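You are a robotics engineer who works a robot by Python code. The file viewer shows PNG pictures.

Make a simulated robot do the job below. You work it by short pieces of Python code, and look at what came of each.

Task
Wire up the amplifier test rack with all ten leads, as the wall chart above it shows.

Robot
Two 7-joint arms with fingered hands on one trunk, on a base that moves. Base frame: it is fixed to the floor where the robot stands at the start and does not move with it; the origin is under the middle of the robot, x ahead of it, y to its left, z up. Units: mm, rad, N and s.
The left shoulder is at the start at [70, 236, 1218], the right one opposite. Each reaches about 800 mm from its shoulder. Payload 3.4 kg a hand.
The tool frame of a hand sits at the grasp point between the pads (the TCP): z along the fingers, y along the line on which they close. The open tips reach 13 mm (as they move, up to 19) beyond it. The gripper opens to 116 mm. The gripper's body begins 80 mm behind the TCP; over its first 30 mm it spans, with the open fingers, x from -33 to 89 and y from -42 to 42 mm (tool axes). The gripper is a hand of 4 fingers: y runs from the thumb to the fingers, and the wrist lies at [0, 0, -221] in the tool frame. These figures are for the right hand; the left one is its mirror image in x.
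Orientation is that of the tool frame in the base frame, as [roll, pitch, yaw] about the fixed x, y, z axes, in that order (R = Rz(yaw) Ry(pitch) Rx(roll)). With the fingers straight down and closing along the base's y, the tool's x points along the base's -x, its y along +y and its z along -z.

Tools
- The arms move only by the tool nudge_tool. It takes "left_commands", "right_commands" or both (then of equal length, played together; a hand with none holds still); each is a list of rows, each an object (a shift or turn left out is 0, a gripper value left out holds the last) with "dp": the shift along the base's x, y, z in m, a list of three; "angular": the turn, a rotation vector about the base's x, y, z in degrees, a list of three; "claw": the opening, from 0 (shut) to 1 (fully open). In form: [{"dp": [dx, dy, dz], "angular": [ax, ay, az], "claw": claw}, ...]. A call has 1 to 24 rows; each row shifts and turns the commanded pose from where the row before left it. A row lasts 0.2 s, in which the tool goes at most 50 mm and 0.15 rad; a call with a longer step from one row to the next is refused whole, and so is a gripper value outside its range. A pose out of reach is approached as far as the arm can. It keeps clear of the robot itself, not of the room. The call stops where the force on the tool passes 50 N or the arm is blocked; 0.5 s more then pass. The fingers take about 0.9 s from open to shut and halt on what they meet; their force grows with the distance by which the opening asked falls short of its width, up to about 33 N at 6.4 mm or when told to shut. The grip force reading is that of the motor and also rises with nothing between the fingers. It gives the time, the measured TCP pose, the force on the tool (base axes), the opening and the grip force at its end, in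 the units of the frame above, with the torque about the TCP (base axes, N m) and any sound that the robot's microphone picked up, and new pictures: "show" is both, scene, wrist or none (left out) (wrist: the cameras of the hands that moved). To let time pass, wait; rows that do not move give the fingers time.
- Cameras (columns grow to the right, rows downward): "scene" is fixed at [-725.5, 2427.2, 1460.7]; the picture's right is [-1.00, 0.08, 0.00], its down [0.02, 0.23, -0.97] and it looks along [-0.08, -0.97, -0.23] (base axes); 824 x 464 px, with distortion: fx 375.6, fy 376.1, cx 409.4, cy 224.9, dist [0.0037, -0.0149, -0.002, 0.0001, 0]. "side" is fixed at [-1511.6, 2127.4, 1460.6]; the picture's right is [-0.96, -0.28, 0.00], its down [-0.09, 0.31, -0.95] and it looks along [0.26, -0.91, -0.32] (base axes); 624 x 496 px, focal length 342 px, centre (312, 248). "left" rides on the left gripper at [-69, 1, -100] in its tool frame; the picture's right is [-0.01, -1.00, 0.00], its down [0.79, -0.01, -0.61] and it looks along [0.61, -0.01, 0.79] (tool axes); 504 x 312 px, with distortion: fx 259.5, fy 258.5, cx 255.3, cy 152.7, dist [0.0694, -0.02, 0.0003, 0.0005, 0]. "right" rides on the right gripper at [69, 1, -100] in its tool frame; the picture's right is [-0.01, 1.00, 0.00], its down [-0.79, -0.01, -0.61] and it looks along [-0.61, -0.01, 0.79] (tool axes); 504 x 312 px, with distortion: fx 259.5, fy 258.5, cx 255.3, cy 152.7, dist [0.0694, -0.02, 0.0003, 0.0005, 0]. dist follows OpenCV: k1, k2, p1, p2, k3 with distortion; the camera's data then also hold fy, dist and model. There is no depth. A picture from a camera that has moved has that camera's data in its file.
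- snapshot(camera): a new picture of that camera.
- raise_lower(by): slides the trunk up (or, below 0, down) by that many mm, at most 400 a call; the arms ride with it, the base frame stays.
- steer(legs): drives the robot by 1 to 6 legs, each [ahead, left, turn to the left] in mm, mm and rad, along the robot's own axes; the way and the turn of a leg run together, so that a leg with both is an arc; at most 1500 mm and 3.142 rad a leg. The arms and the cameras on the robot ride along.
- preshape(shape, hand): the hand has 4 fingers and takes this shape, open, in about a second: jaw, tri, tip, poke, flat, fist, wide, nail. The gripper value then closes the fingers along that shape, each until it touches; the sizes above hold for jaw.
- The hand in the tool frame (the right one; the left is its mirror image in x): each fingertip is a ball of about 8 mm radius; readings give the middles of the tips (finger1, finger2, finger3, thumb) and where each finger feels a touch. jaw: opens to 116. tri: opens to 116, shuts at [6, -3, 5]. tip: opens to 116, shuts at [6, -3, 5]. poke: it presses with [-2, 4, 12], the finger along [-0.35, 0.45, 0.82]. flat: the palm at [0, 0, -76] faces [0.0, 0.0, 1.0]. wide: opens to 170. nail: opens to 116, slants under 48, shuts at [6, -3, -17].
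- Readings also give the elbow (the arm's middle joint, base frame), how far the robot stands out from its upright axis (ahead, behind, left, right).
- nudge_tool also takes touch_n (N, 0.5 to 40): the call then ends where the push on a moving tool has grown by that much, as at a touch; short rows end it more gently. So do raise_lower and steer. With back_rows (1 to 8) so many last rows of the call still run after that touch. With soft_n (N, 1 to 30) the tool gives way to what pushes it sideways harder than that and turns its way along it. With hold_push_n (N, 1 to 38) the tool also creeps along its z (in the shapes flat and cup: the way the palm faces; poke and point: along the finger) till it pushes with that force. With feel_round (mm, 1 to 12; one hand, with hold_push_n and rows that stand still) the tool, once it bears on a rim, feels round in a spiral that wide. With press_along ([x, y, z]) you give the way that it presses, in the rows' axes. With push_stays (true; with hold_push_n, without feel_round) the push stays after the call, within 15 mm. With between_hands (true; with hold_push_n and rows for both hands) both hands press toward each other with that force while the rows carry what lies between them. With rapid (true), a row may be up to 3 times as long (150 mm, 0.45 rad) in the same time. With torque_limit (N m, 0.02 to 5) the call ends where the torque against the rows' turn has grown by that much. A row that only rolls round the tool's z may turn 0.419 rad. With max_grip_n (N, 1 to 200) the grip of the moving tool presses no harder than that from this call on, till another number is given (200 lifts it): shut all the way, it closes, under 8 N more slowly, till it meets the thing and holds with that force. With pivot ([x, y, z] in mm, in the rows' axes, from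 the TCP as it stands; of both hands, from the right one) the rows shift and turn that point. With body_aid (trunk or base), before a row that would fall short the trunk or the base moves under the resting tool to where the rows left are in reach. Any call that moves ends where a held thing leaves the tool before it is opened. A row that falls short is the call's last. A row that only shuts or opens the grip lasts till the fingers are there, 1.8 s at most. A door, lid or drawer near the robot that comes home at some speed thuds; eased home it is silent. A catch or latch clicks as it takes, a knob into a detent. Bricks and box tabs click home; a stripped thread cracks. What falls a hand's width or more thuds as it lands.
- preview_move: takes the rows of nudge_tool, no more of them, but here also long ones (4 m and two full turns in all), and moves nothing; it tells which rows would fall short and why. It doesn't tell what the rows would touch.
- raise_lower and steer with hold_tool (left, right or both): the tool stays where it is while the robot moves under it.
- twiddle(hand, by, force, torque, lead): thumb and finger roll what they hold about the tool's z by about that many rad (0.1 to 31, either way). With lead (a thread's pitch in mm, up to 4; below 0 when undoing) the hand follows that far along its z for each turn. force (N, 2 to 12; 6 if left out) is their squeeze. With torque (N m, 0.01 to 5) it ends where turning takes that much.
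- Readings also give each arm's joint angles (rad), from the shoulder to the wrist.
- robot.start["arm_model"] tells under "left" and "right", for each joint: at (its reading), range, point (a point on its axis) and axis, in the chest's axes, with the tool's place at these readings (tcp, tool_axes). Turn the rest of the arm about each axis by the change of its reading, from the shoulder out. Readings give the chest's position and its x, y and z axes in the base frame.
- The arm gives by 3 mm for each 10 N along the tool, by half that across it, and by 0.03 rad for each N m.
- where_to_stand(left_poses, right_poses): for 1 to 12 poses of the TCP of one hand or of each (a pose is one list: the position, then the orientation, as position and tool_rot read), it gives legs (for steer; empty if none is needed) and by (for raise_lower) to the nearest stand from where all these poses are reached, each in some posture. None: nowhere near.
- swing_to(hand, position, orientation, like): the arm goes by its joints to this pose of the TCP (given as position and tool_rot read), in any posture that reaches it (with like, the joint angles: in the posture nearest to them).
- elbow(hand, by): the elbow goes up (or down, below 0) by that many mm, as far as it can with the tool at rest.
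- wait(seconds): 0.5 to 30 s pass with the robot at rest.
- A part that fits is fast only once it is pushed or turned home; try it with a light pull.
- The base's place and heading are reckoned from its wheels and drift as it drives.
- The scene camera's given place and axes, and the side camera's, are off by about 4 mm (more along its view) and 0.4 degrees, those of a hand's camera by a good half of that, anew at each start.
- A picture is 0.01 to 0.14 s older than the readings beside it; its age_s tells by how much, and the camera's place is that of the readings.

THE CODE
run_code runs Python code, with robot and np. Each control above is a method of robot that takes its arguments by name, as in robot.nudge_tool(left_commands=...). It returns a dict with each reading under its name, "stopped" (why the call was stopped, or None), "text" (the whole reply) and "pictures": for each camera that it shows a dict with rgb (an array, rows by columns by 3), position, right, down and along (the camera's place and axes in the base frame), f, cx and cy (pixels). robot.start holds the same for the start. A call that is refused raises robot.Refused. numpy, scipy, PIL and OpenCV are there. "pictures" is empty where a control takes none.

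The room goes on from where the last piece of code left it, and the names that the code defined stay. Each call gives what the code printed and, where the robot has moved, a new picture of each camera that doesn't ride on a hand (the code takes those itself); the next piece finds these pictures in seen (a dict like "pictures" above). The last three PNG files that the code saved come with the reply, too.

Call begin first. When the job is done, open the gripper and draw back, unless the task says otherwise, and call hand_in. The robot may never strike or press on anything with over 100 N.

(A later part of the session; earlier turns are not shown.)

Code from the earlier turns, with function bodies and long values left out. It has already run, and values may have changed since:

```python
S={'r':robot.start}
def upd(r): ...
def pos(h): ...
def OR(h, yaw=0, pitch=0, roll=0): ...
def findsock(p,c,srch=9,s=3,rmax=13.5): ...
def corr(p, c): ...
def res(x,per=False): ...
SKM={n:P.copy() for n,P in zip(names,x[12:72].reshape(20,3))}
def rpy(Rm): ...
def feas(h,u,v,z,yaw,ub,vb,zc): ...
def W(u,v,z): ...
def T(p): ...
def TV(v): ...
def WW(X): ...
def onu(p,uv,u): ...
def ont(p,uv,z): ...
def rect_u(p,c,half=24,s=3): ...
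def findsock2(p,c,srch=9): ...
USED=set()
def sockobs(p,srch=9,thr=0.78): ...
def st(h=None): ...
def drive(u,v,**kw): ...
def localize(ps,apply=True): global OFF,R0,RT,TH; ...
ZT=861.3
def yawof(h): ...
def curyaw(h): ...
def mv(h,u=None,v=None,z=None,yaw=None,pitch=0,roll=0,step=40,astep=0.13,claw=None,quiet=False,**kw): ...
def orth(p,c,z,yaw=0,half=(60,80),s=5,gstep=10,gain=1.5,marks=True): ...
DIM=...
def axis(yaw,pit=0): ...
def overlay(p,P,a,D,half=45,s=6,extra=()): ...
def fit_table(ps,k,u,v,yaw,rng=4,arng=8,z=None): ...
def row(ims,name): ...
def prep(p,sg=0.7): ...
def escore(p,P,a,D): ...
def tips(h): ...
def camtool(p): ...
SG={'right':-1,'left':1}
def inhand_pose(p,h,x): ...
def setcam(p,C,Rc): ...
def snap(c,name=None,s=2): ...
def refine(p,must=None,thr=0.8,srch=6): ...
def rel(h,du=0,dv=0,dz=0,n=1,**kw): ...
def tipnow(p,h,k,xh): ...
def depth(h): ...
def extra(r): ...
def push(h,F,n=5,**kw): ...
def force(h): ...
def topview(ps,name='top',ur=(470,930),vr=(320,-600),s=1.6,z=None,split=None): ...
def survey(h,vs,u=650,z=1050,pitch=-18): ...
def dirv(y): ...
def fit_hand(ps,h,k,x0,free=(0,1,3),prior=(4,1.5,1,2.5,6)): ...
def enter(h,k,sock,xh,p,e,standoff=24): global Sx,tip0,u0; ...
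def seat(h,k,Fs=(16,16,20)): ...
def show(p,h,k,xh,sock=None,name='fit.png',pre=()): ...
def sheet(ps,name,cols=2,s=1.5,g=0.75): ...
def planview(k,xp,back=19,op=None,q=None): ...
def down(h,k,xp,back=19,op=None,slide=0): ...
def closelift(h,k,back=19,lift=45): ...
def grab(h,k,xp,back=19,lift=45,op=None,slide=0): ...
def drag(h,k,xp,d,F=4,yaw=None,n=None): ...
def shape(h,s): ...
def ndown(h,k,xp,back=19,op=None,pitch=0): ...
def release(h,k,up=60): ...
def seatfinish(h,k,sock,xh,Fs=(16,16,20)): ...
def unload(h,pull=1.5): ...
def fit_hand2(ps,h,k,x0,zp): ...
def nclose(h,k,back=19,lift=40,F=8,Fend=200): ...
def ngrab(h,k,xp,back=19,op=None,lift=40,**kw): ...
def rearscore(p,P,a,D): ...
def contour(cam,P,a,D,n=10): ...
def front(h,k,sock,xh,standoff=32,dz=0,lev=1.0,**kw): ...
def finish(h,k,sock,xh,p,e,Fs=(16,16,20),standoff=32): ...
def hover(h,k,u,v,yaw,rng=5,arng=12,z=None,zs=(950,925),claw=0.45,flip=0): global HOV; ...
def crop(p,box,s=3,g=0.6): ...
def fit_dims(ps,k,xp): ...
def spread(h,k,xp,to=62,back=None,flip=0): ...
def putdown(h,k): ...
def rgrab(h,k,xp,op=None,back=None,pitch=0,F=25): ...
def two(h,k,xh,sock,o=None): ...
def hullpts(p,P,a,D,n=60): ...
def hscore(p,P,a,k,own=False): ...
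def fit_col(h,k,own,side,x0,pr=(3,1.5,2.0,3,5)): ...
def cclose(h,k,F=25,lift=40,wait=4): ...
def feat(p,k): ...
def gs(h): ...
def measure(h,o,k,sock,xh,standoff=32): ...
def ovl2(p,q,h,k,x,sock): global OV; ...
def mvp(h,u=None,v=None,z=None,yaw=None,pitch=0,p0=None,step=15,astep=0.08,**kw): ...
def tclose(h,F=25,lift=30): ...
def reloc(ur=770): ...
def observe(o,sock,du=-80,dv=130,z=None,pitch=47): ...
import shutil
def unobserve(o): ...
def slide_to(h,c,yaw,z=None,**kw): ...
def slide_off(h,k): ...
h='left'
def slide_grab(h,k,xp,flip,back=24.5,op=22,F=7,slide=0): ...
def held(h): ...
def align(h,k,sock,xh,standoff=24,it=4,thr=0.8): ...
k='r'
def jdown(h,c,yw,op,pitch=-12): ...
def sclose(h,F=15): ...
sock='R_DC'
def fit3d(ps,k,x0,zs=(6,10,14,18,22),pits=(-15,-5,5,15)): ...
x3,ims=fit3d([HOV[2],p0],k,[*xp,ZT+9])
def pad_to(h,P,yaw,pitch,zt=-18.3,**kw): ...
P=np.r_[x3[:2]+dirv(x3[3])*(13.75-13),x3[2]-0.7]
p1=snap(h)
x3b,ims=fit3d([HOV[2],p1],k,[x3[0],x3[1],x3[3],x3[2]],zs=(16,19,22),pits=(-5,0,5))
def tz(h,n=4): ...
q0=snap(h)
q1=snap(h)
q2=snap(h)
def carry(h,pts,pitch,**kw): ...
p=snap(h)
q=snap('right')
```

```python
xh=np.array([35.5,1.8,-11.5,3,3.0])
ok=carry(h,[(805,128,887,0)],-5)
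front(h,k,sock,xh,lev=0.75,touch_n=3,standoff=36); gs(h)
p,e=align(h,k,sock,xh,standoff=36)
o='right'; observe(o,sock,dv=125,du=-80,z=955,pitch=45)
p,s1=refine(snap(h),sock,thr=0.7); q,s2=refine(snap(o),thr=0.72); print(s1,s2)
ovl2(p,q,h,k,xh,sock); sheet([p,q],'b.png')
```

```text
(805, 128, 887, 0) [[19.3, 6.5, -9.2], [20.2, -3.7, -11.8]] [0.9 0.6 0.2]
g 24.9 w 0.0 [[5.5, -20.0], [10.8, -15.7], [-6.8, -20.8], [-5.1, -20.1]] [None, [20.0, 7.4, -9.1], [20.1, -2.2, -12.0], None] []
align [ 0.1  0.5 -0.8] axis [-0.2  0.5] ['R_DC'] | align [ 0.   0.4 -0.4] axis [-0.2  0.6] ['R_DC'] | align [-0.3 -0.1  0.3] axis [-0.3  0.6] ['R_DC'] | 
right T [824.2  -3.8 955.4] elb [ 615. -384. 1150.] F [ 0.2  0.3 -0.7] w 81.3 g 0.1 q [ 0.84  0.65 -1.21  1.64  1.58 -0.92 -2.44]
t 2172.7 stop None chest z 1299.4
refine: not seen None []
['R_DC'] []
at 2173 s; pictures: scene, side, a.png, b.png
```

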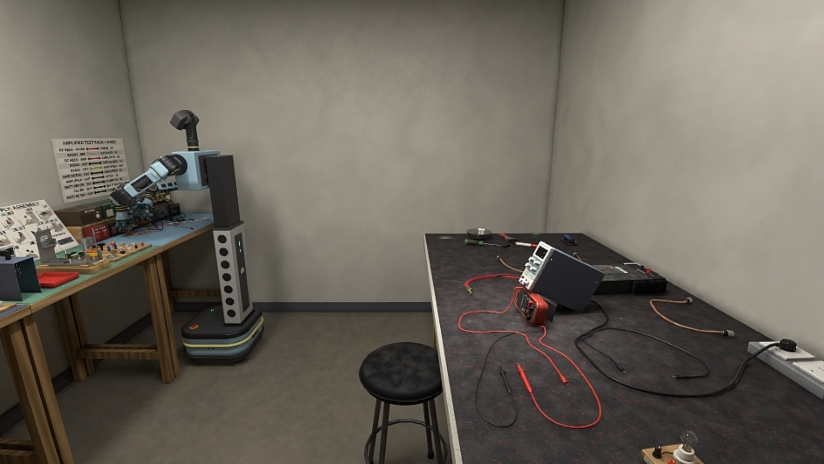

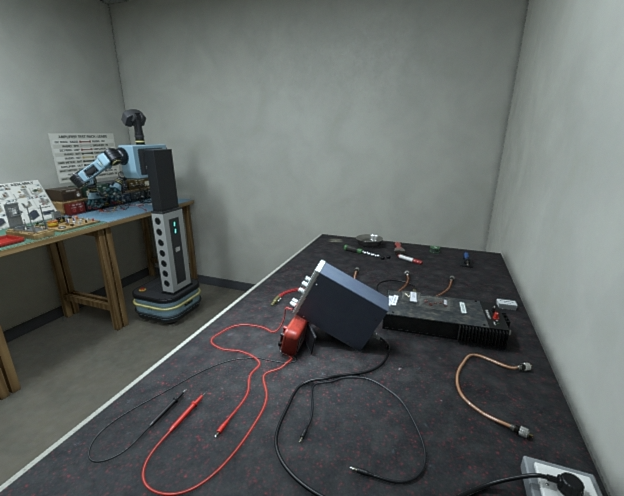

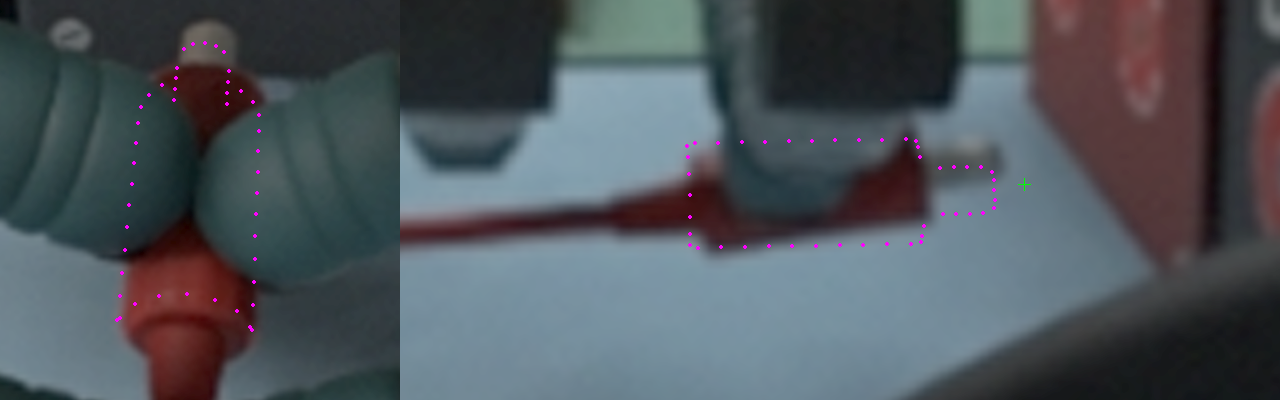

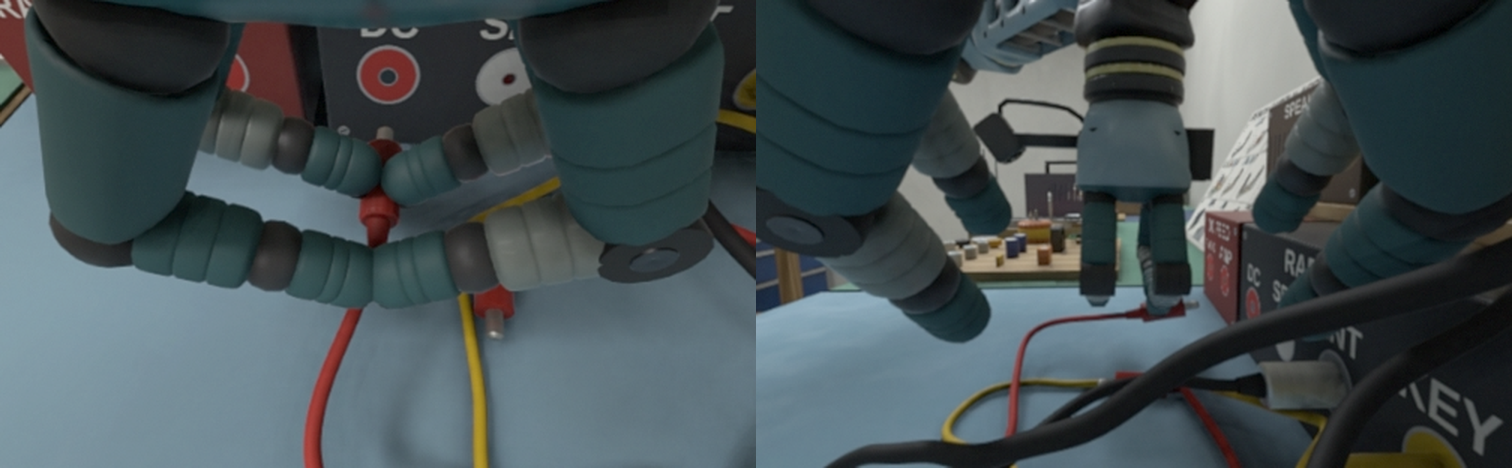

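```python
xh=np.array([36.0,2.35,-13.0,3.3,12.0])
front(h,k,sock,xh,lev=0.85,touch_n=3,standoff=38)
p,e=align(h,k,sock,xh,standoff=38)
mv(o,805,-5,955,yaw=82,pitch=45,step=15,touch_n=3)
q,s2=refine(snap(o),thr=0.7); print(s2)
def ovl3(p,q,h,k,x,sock,so):
    P,a=inhand_pose(p,h,x)
    row([overlay(p,P,a,DIM[k],half=40,s=5,extra=[WW(SKM[sock])]),overlay(q,P+a*18,a,dict(R=.1,L=.1,r=.1,l=.1),half=62,s=8,extra=[WW(SKM[sock]),WW(SKM[sock]-[so,0,0]),P,P+a*DIM[k]['l'],P-a*DIM[k]['L'],P-a*(DIM[k]['L']+11)]).crop((0,296,992,696))],'a.png')
ovl3(p,q,h,k,xh,sock,38)
```

```text
align [-0.2  0.   0.5] axis [0.1 1.7] ['R_DC'] | align [-0.1  0.1  0. ] axis [0.  1.7] ['R_DC'] | 
['R_DC']
at 2176 s; pictures: scene, side, a.png
```

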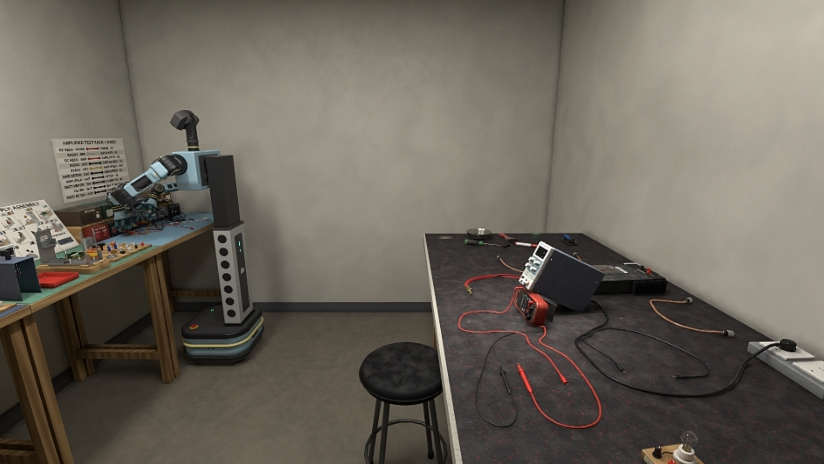

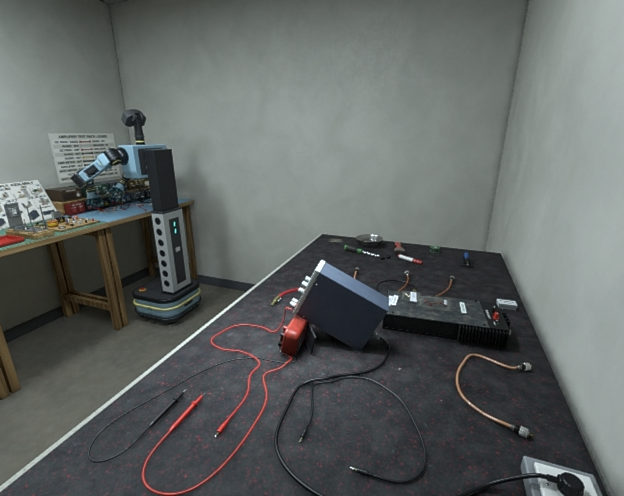

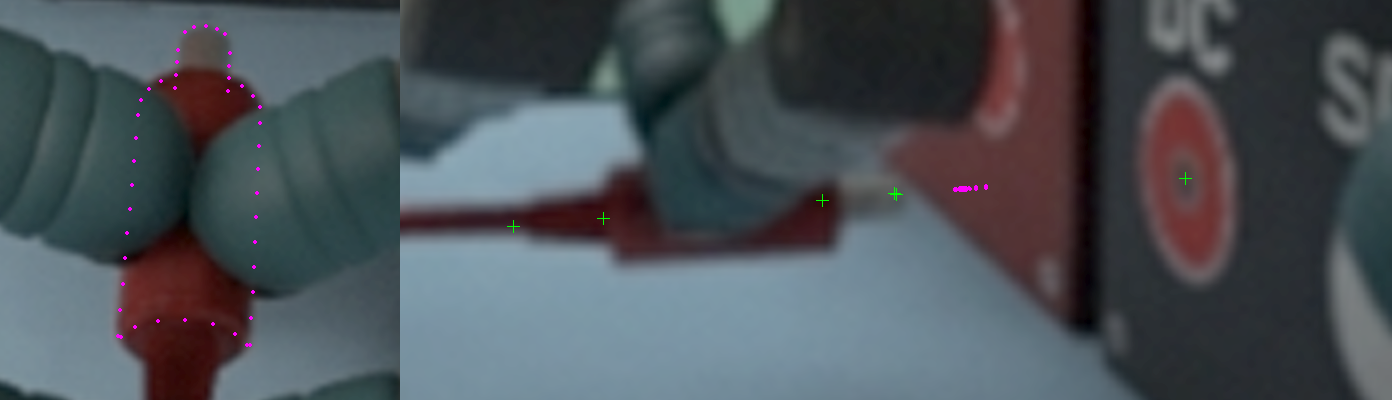

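```python
xh=np.array([36.8,2.35,-12.7,3.3,12.0]); e=e+[-0.8,0,0.3]
d=enter(h,k,sock,xh,p,e,38); gs(h)
p=snap(h); q=snap(o); ovl3(p,q,h,k,xh,sock,38); shutil.copy('a.png','b.png')
if d>0.8:
    r=push(h,6.5,n=7); gs(h)
    p=snap(h); q=snap(o); ovl3(p,q,h,k,xh,sock,38)
```

```text
first touch depth 4.2 True []
g 25.1 w 0.0 [[5.5, -20.0], [10.8, -15.7], [-6.8, -20.8], [-5.1, -20.1]] [None, [20.0, 6.4, -9.0], [21.5, -2.7, -13.6], None] ["stopped in row 10 (left hand): the force on the tool changed by as much as was asked; the commanded pose now lies on the row's line, as far along as the tool got"]
push 6.5 depth 5.3 F [-4.4  1.2  1. ] T [860.2 123.5 890.2] []
g 25.3 w 0.0 [[5.5, -20.0], [10.8, -15.7], [-6.8, -20.8], [-5.1, -20.1]] [None, [19.3, 7.7, -8.8], [21.8, -2.9, -13.4], None] []
at 2182 s; pictures: scene, side, b.png, a.png
```

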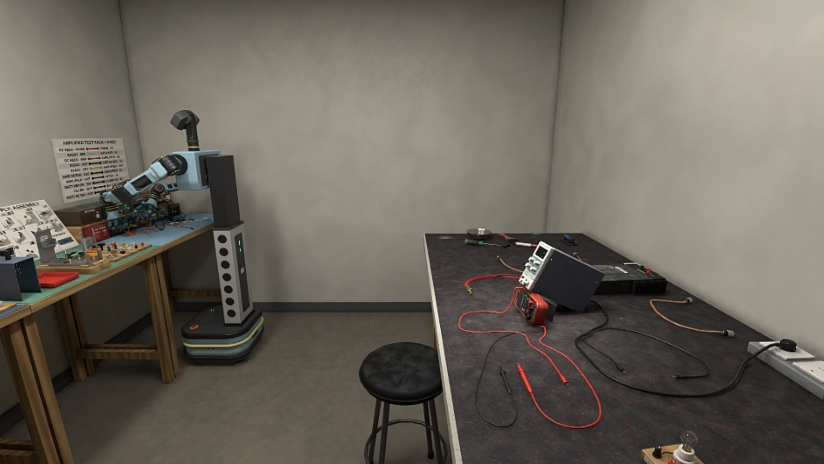

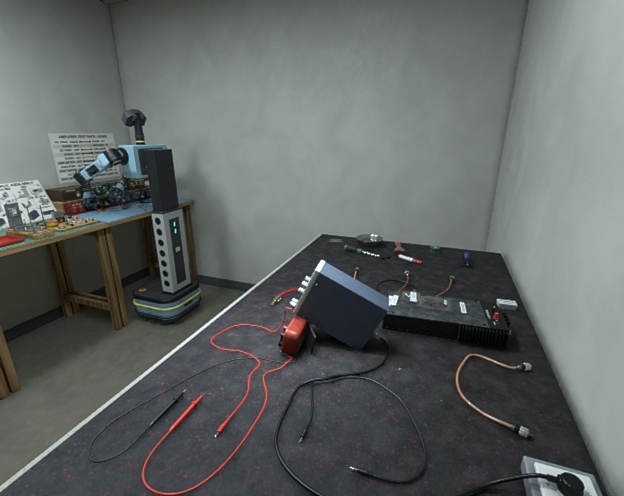

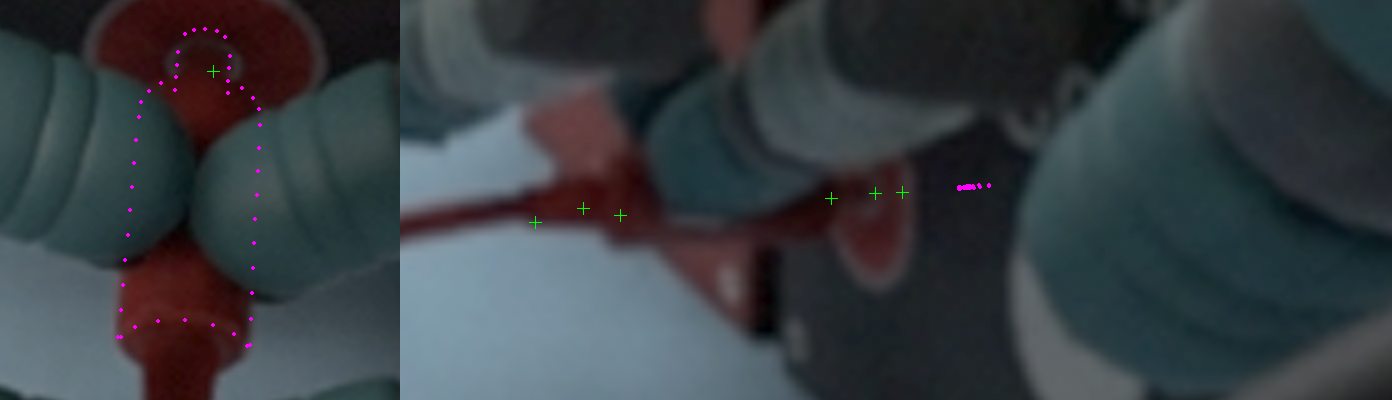

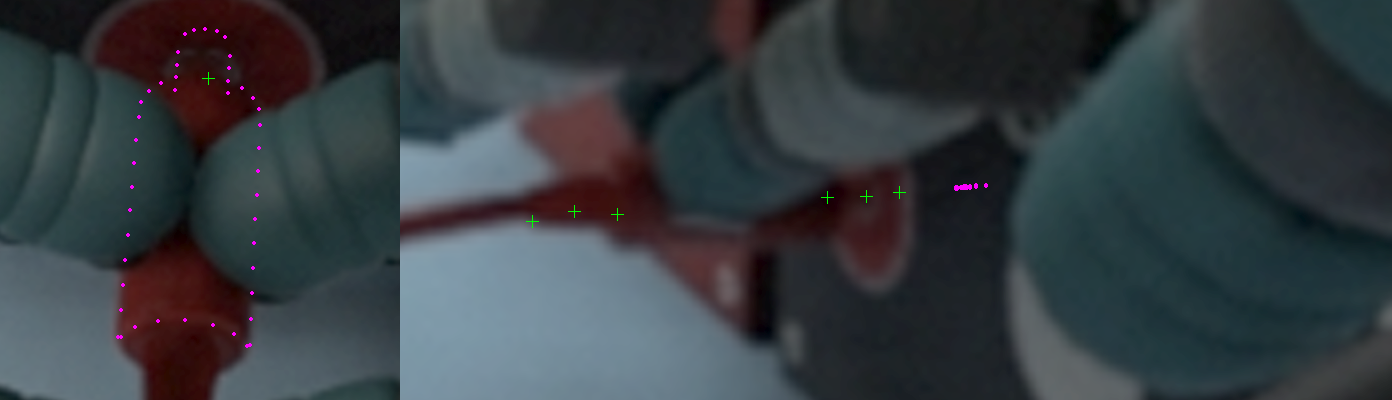

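```python
r=push(h,9,n=5); gs(h)
def regrip_in(h,k,sock,dep,back=20.5,pitch=-5,zt=-18.2,corr_=(0,0,0)):
    upd(robot.nudge_tool(**{h+'_commands':[{'claw':20/116}]+[{'dp':[0,0,0]}]*2})); print('free',np.round(force(h),1))
    P=SKM[sock]-[DIM[k]['l']-dep+back,0,0]+np.array(corr_)
    rel(h,du=-3,n=1,touch_n=3)
    pad_to(h,P,0,pitch,zt=zt); print(np.round(force(h),1))
regrip_in(h,k,sock,6.0,corr_=(0,0.6,0))
p=snap(h); q=snap(o); xg=np.array([39.5,0,-20.0,0,5]); ovl3(p,q,h,k,xg,sock,38)
```

```text
push 9 depth 5.8 F [-7.3  1.4  0.7] T [860.7 123.5 890. ] []
g 25.1 w 0.0 [[5.5, -20.0], [10.8, -15.7], [-6.8, -20.8], [-5.1, -20.1]] [None, [19.9, 7.8, -9.2], [20.4, -3.5, -13.4], None] []
free [-0.   0.3 -0.3]
pad err [-0.6  0.2  0.1]
[-0.1  0.1 -0. ]
at 2188 s; pictures: scene, side, a.png
```

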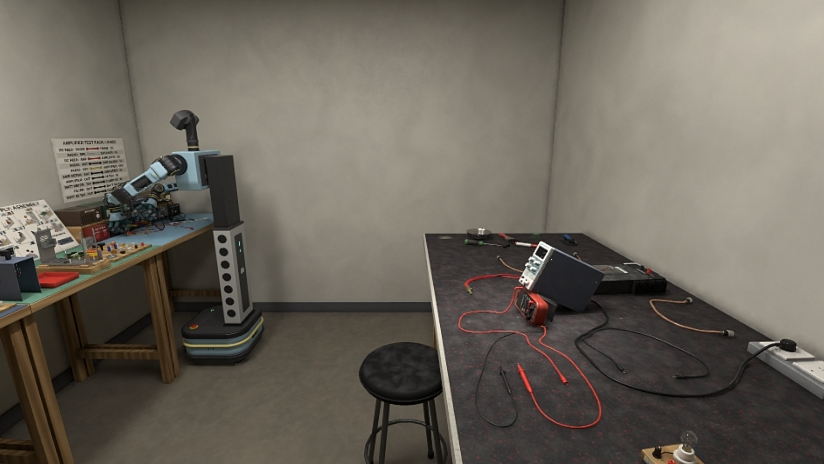

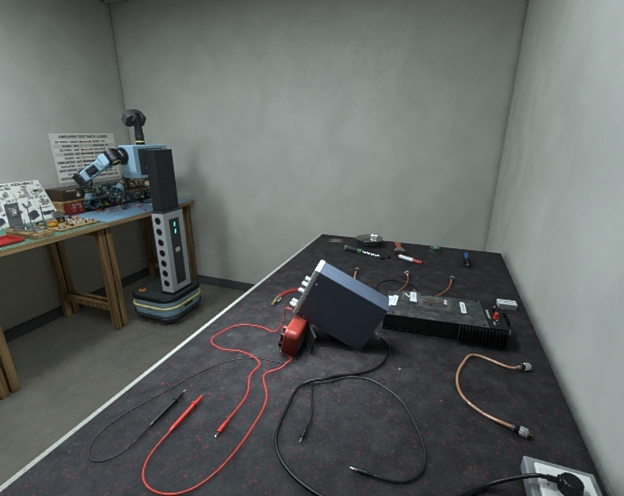

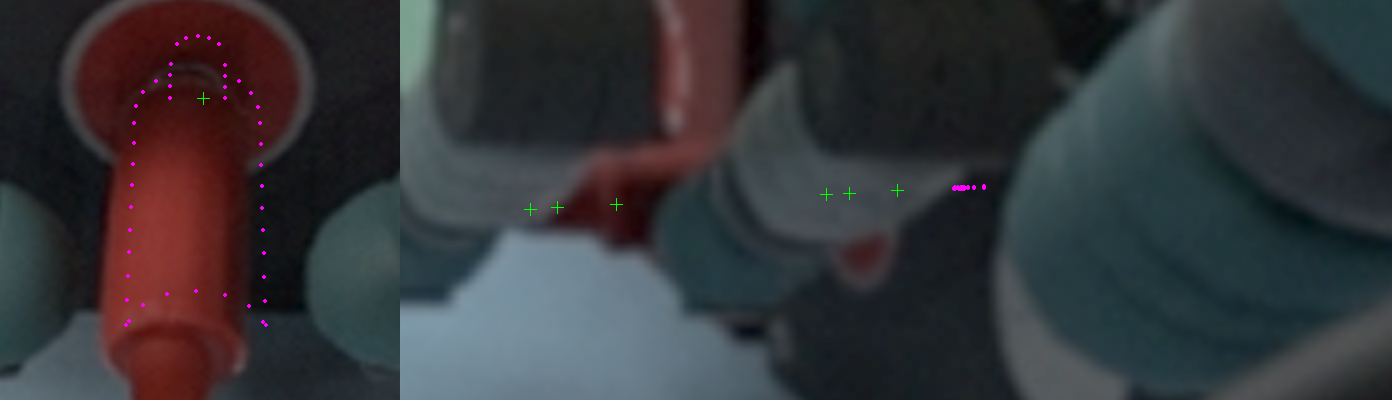

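```python
rel(h,dv=1.2)
upd(robot.nudge_tool(left_commands=[{'claw':0}]+[{'dp':[0,0,0]}]*2,max_grip_n=200)); tz(h,2); print(force(h))
r=push(h,16,n=10); gs(h); got=any('heard' in l for l in extra(r))
if not got: r=push(h,17,n=8); gs(h); got=any('heard' in l for l in extra(r))
p=snap(h); q=snap(o); ovl3(p,q,h,k,xg,sock,38)
```

```text
touch [[19.2, 5.8, -16.1], [18.9, -5.6, -15.8]] tips [[9.7, -18.2], [-10.4, -17.3]] g 33.0
[-0.682 -0.123  0.61 ]
push 16 depth 9.1 F [-9.9 -0.5  1. ] T [864.  124.1 881.6] ['heard: snap']
g 33.1 w 0.0 [[5.0, -19.6], [9.7, -18.2], [-10.4, -17.3], [-4.8, -20.1]] [None, [18.3, 6.0, -16.5], [18.1, -6.0, -16.1], None] ['heard: snap']
at 2194 s; pictures: scene, side, a.png
```

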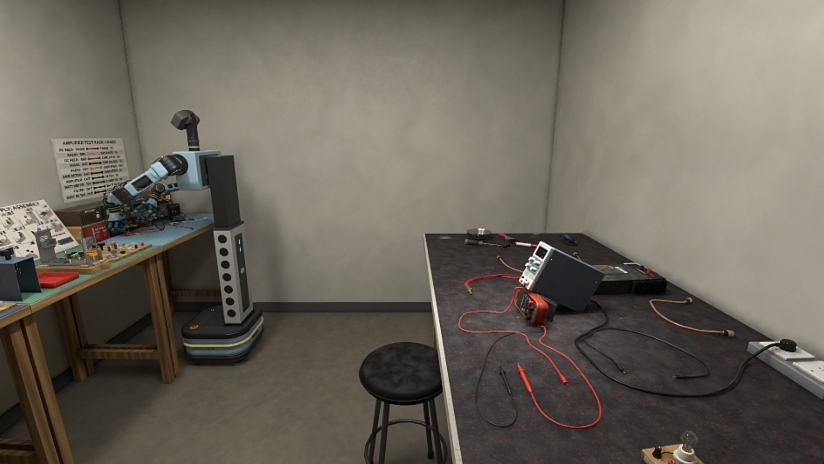

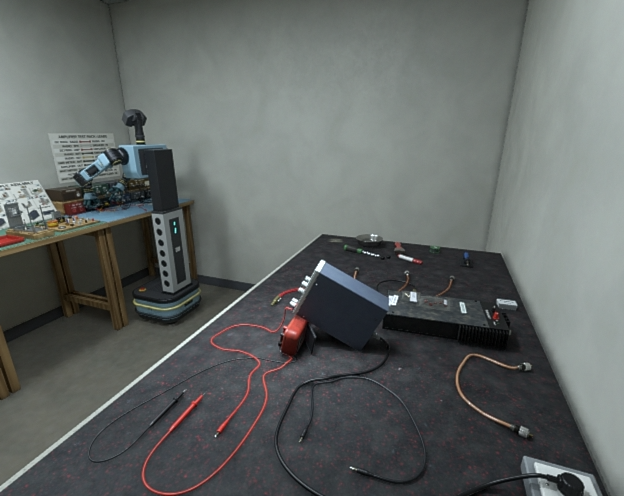

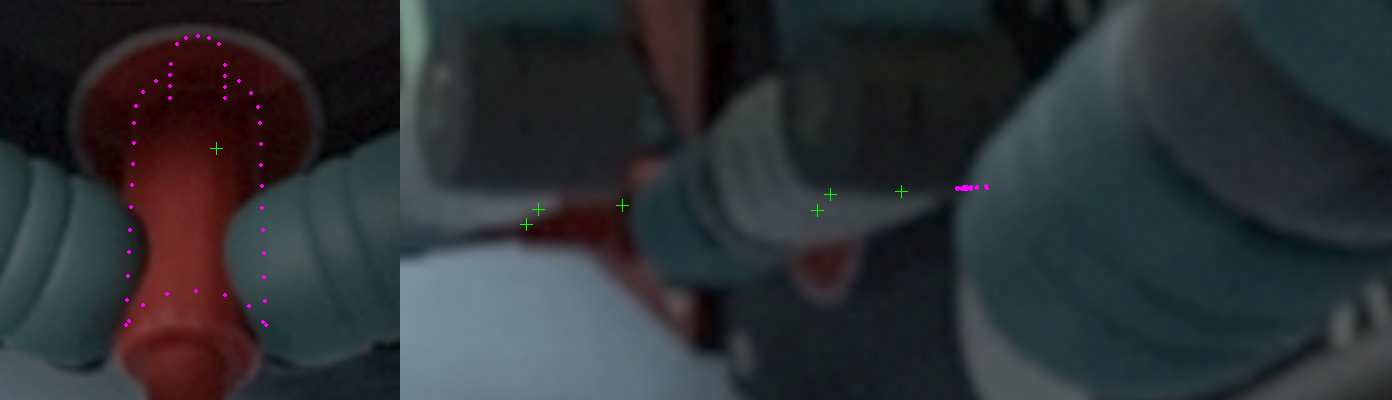

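```python
unobserve(o)
print('held',unload(h)); USED.add(sock); print(release(h,k))
mv(h,790,100,1000,yaw=0,claw=0.8); p0=snap(h)
pl=survey('left',[110],z=1040,u=660); 
topview(pl,ur=(560,930),vr=(320,-120),s=2.5)
row([orth(p0,(830,80),ZT+6,0,half=(65,70),s=4.5,gain=1.5),crop(p0,(0,0,504,312),1.5,0.75)],'a.png')
```

```text
pull [ 2.  -0.6  1.2] depth 9.5
push 8 depth 10.1 F [-7.   0.2  2.1] T [865.  122.4 880.9] []
held True
True
at 2217 s; pictures: scene, side, top.png, a.png
```

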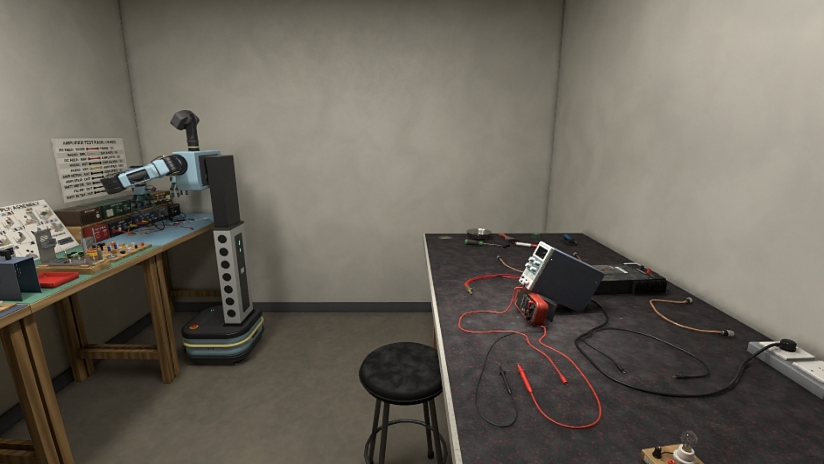

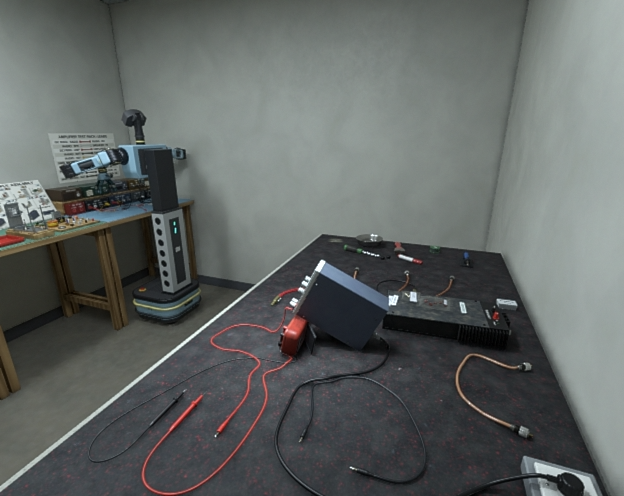

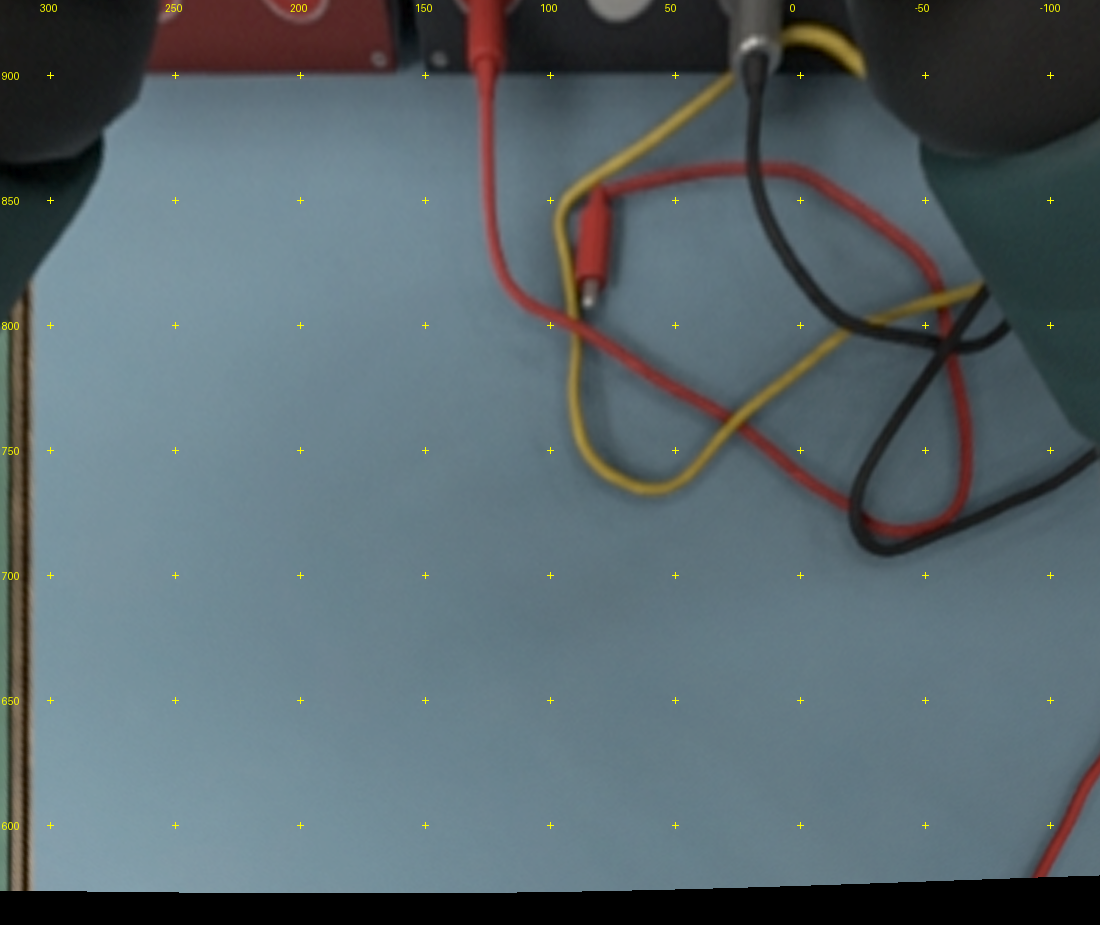

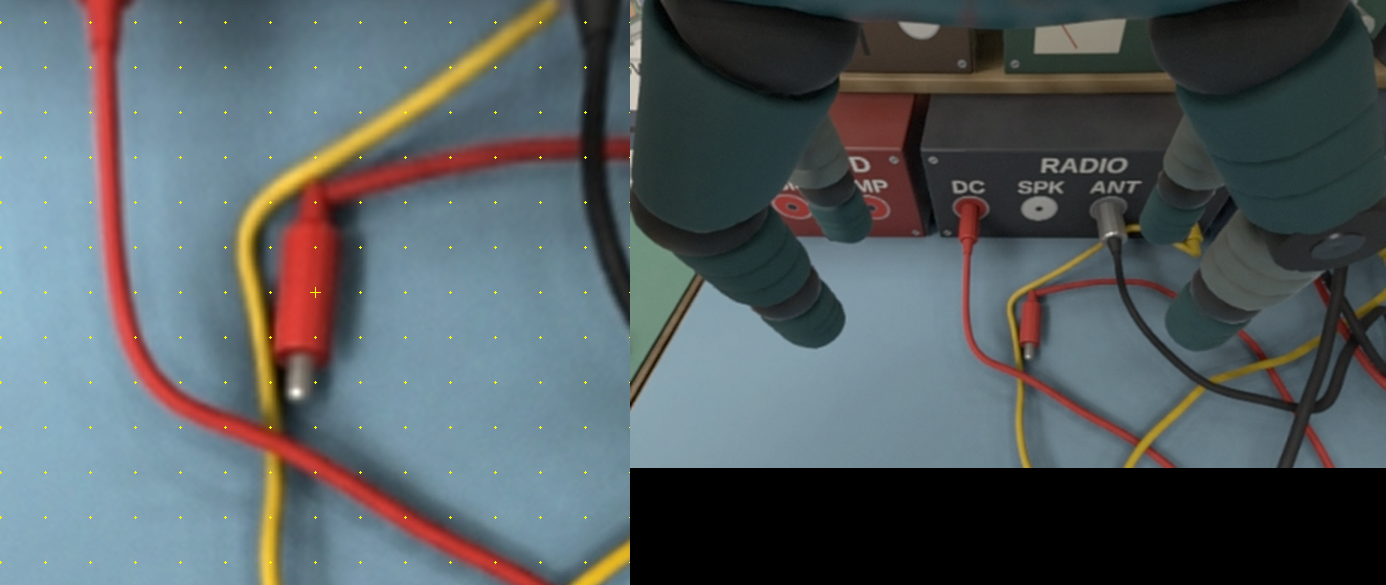

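```python
shape(h,'jaw')
mv(h,805,60,975,yaw=0,claw=0.9); pa=snap(h)
mv(h,805,125,975,yaw=0,claw=0.9); pb=snap(h)
row([orth(x,(830,85),ZT+2,0,half=(50,50),s=6.5,gain=1.5) for x in (pa,pb)],'a.png'); print(T(pa['position']),T(pb['position']))
```

```text
[ 736.654   61.105 1075.826] [ 740.023  123.963 1077.664]
at 2219 s; pictures: scene, side, a.png
```

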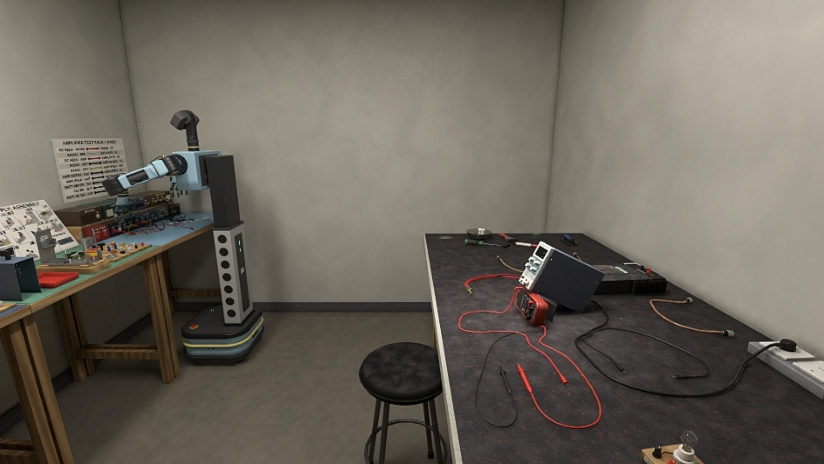

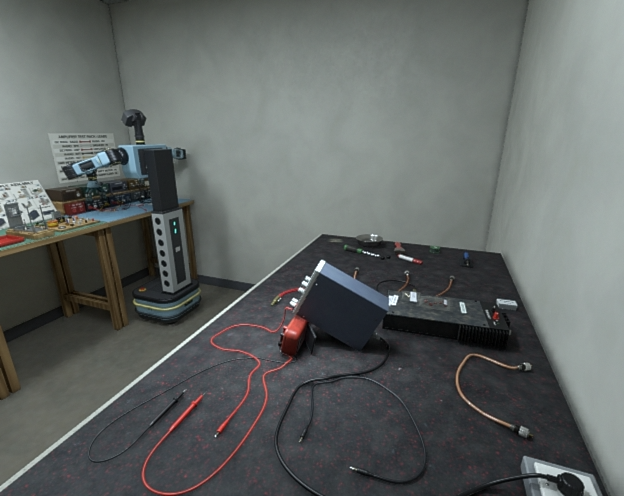

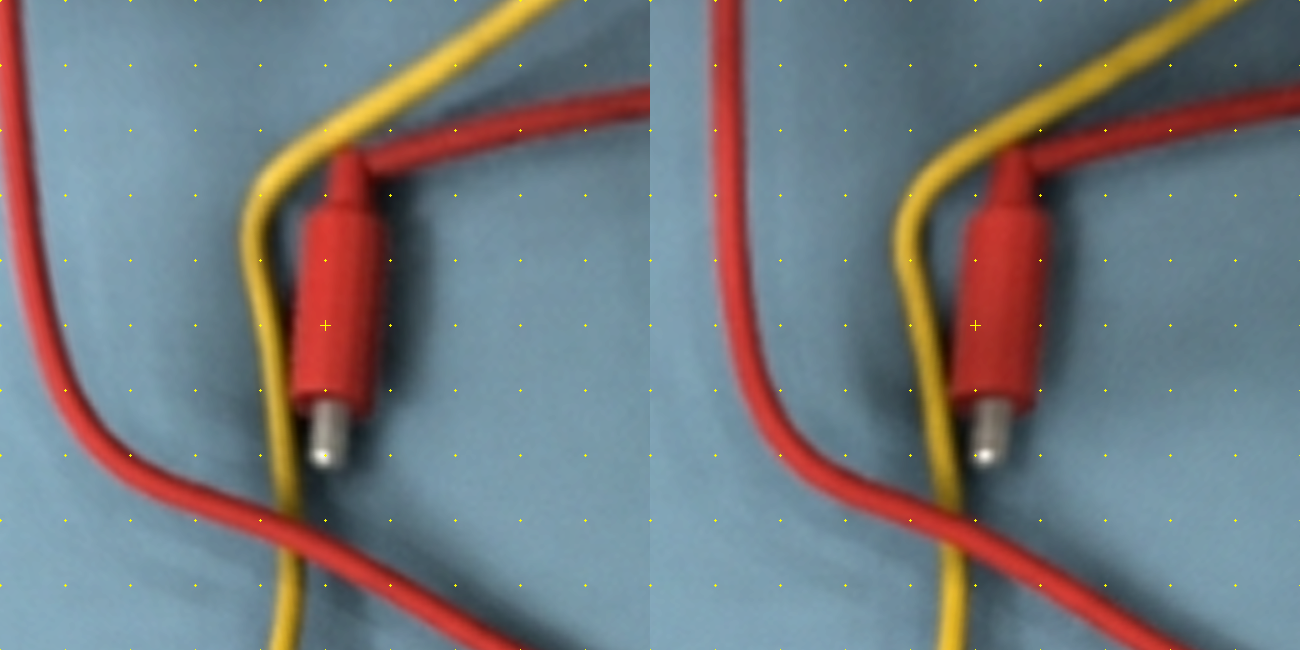

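```python
xp=hover(h,k,829.5,82,175,flip=-180,rng=3,arng=8)
pre=[HOV[0],planview(k,[xp[0],xp[1],xp[2]-180],back=11,op=18)]
shape(h,'nail'); ndown(h,k,[xp[0],xp[1],xp[2]-180],back=8,op=18,pitch=-15); p0=snap(h); gs(h); print(force(h))
row(pre+[crop(p0,(100,60,404,260),2,0.75)],'a.png')
```

```text
plug centre [829.6  81.3 173.4] score 3.06
plug centre [829.3  81.2 172.5] score 3.29
ndown: err [-1.5 -0. ] z 860.1 touch
tips [[-19.2, 16.8, -17.0], [19.3, 16.4, -17.1], [19.1, -17.1, -16.7], [-18.9, -17.9, -16.8]] []
g 0.0 w 18.3 [[16.8, -17.0], [16.4, -17.1], [-17.1, -16.7], [-17.9, -16.8]] None ["stopped in row 6 (left hand): the force on the tool changed by as much as was asked; the commanded pose now lies on the row's line, as far along as the tool got"]
[-0.744 -0.238  2.75 ]
at 2231 s; pictures: scene, side, a.png
```

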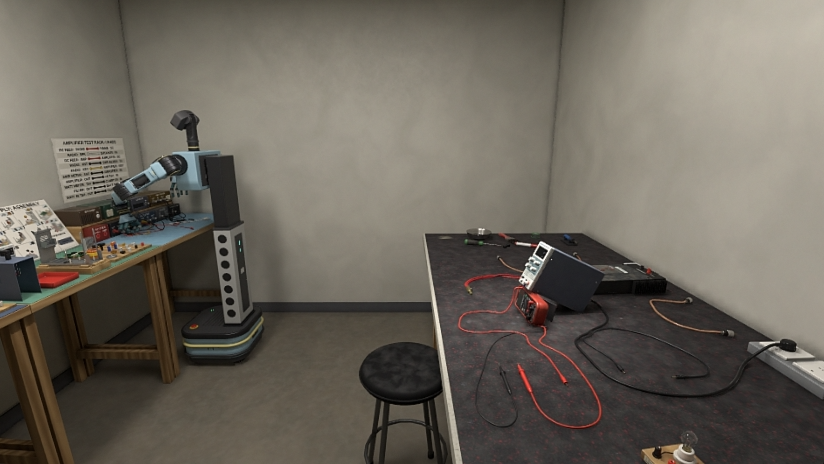

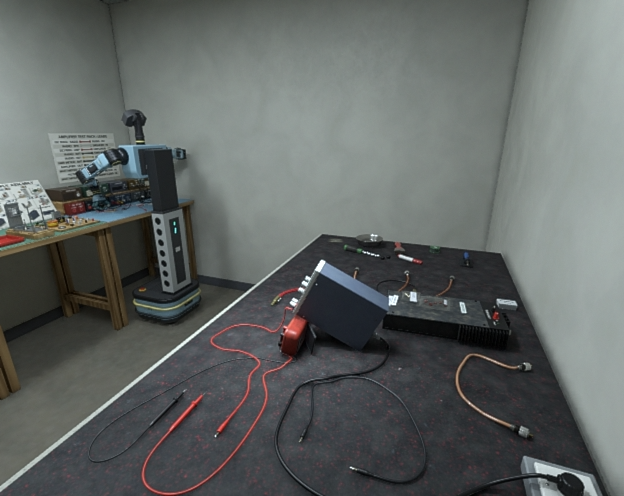

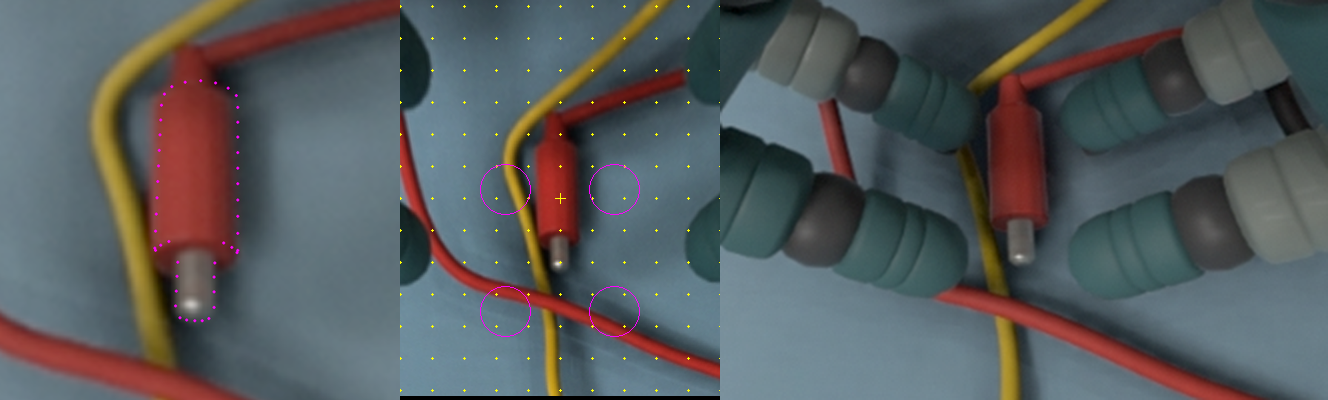

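```python
rel(h,dz=2.5); rel(h,du=-6.5,dv=1.5,n=2,touch_n=3); rel(h,dz=-1.8,touch_n=3); print(T(pos(h)))
upd(robot.nudge_tool(left_commands=[{'claw':0}]+[{'dp':[0,0,0]}]*3,max_grip_n=10)); tz(h,2); q0=snap(h)
upd(robot.nudge_tool(left_commands=[{'claw':0}],max_grip_n=22)); tz(h,2); q1=snap(h)
rel(h,dz=12,n=4,touch_n=3); tz(h,2); q2=snap(h)
row([crop(x,(160,60,344,230),2.6,0.75) for x in (q0,q1,q2)],'a.png')
```

```text
[810.616  85.012 861.096]
touch [[17.3, 5.2, -11.9], [20.9, -5.0, -13.0]] tips [[10.4, -17.9], [-9.8, -18.5]] g 4.9
touch [[16.9, 5.2, -12.1], [21.6, -4.9, -13.2]] tips [[10.4, -17.9], [-9.8, -18.5]] g 4.9
touch [[19.2, 5.9, -10.1], [18.9, -6.2, -10.2]] tips [[8.5, -17.4], [-9.1, -17.9]] g 21.5
at 2240 s; pictures: scene, side, a.png
```

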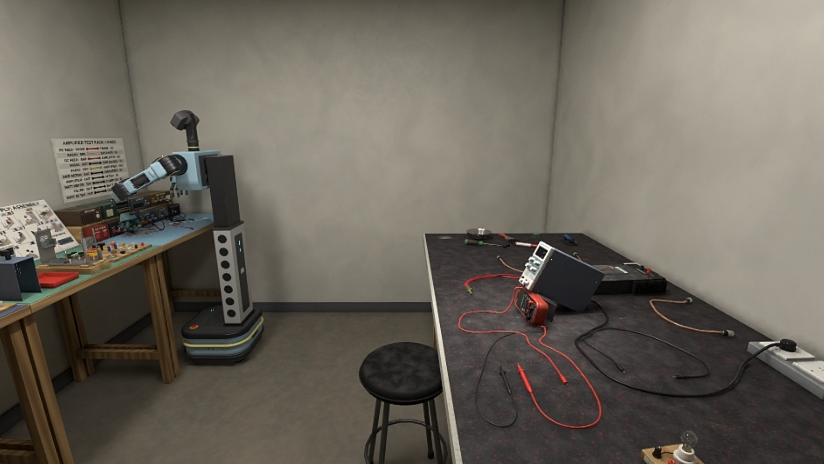

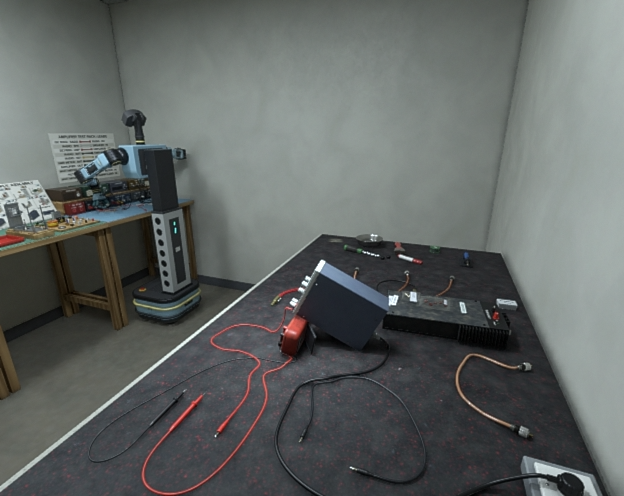

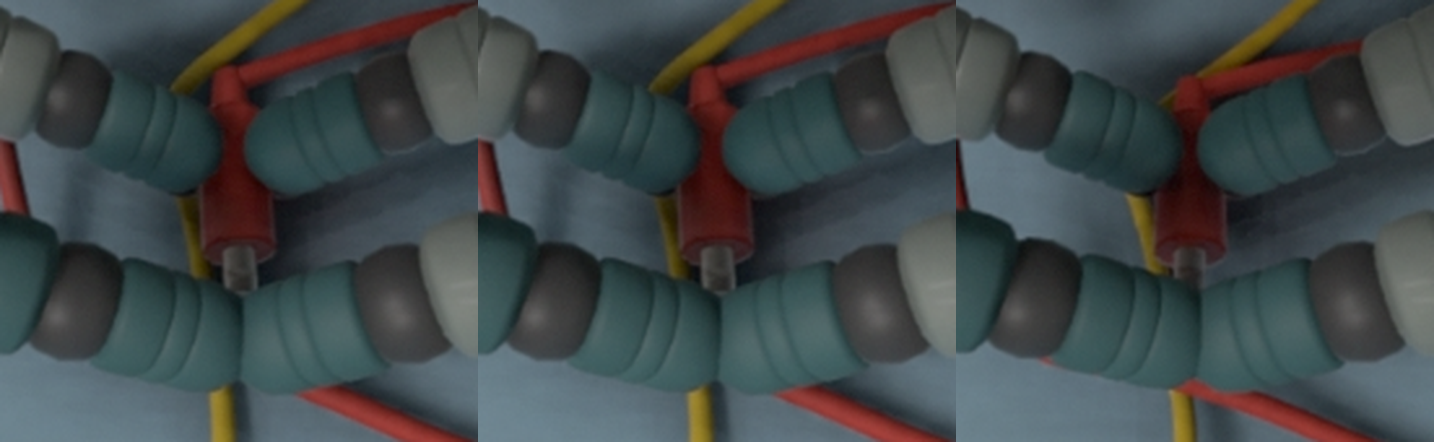

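```python
upd(robot.nudge_tool(left_commands=[{'claw':0}],max_grip_n=25))
ok=carry(h,[(790,88,890,-10),(740,120,890,-35),(715,190,880,-58),(705,250,874,-65)],-15)
p=snap(h); mv('right',760,-140,1040,yaw=70,pitch=15,claw=1); q=snap('right'); sheet([p,q],'a.png')
```

```text
(790, 88, 890, -10) [[18.5, 5.8, -10.2], [19.4, -5.7, -10.2]] [-0.1 -0.1 -0.5]
(740, 120, 890, -35) [[19.8, 5.4, -9.9], [20.1, -6.4, -9.9]] [ 0.1  0.  -0.2]
(715, 190, 880, -58) [[19.0, 6.2, -9.8], [19.4, -6.2, -10.1]] [-0.3  1.3  0.8]
(705, 250, 874, -65) [[18.8, 5.8, -10.7], [17.8, -6.2, -10.0]] [0.5 0.  0.7]
at 2256 s; pictures: scene, side, a.png
```

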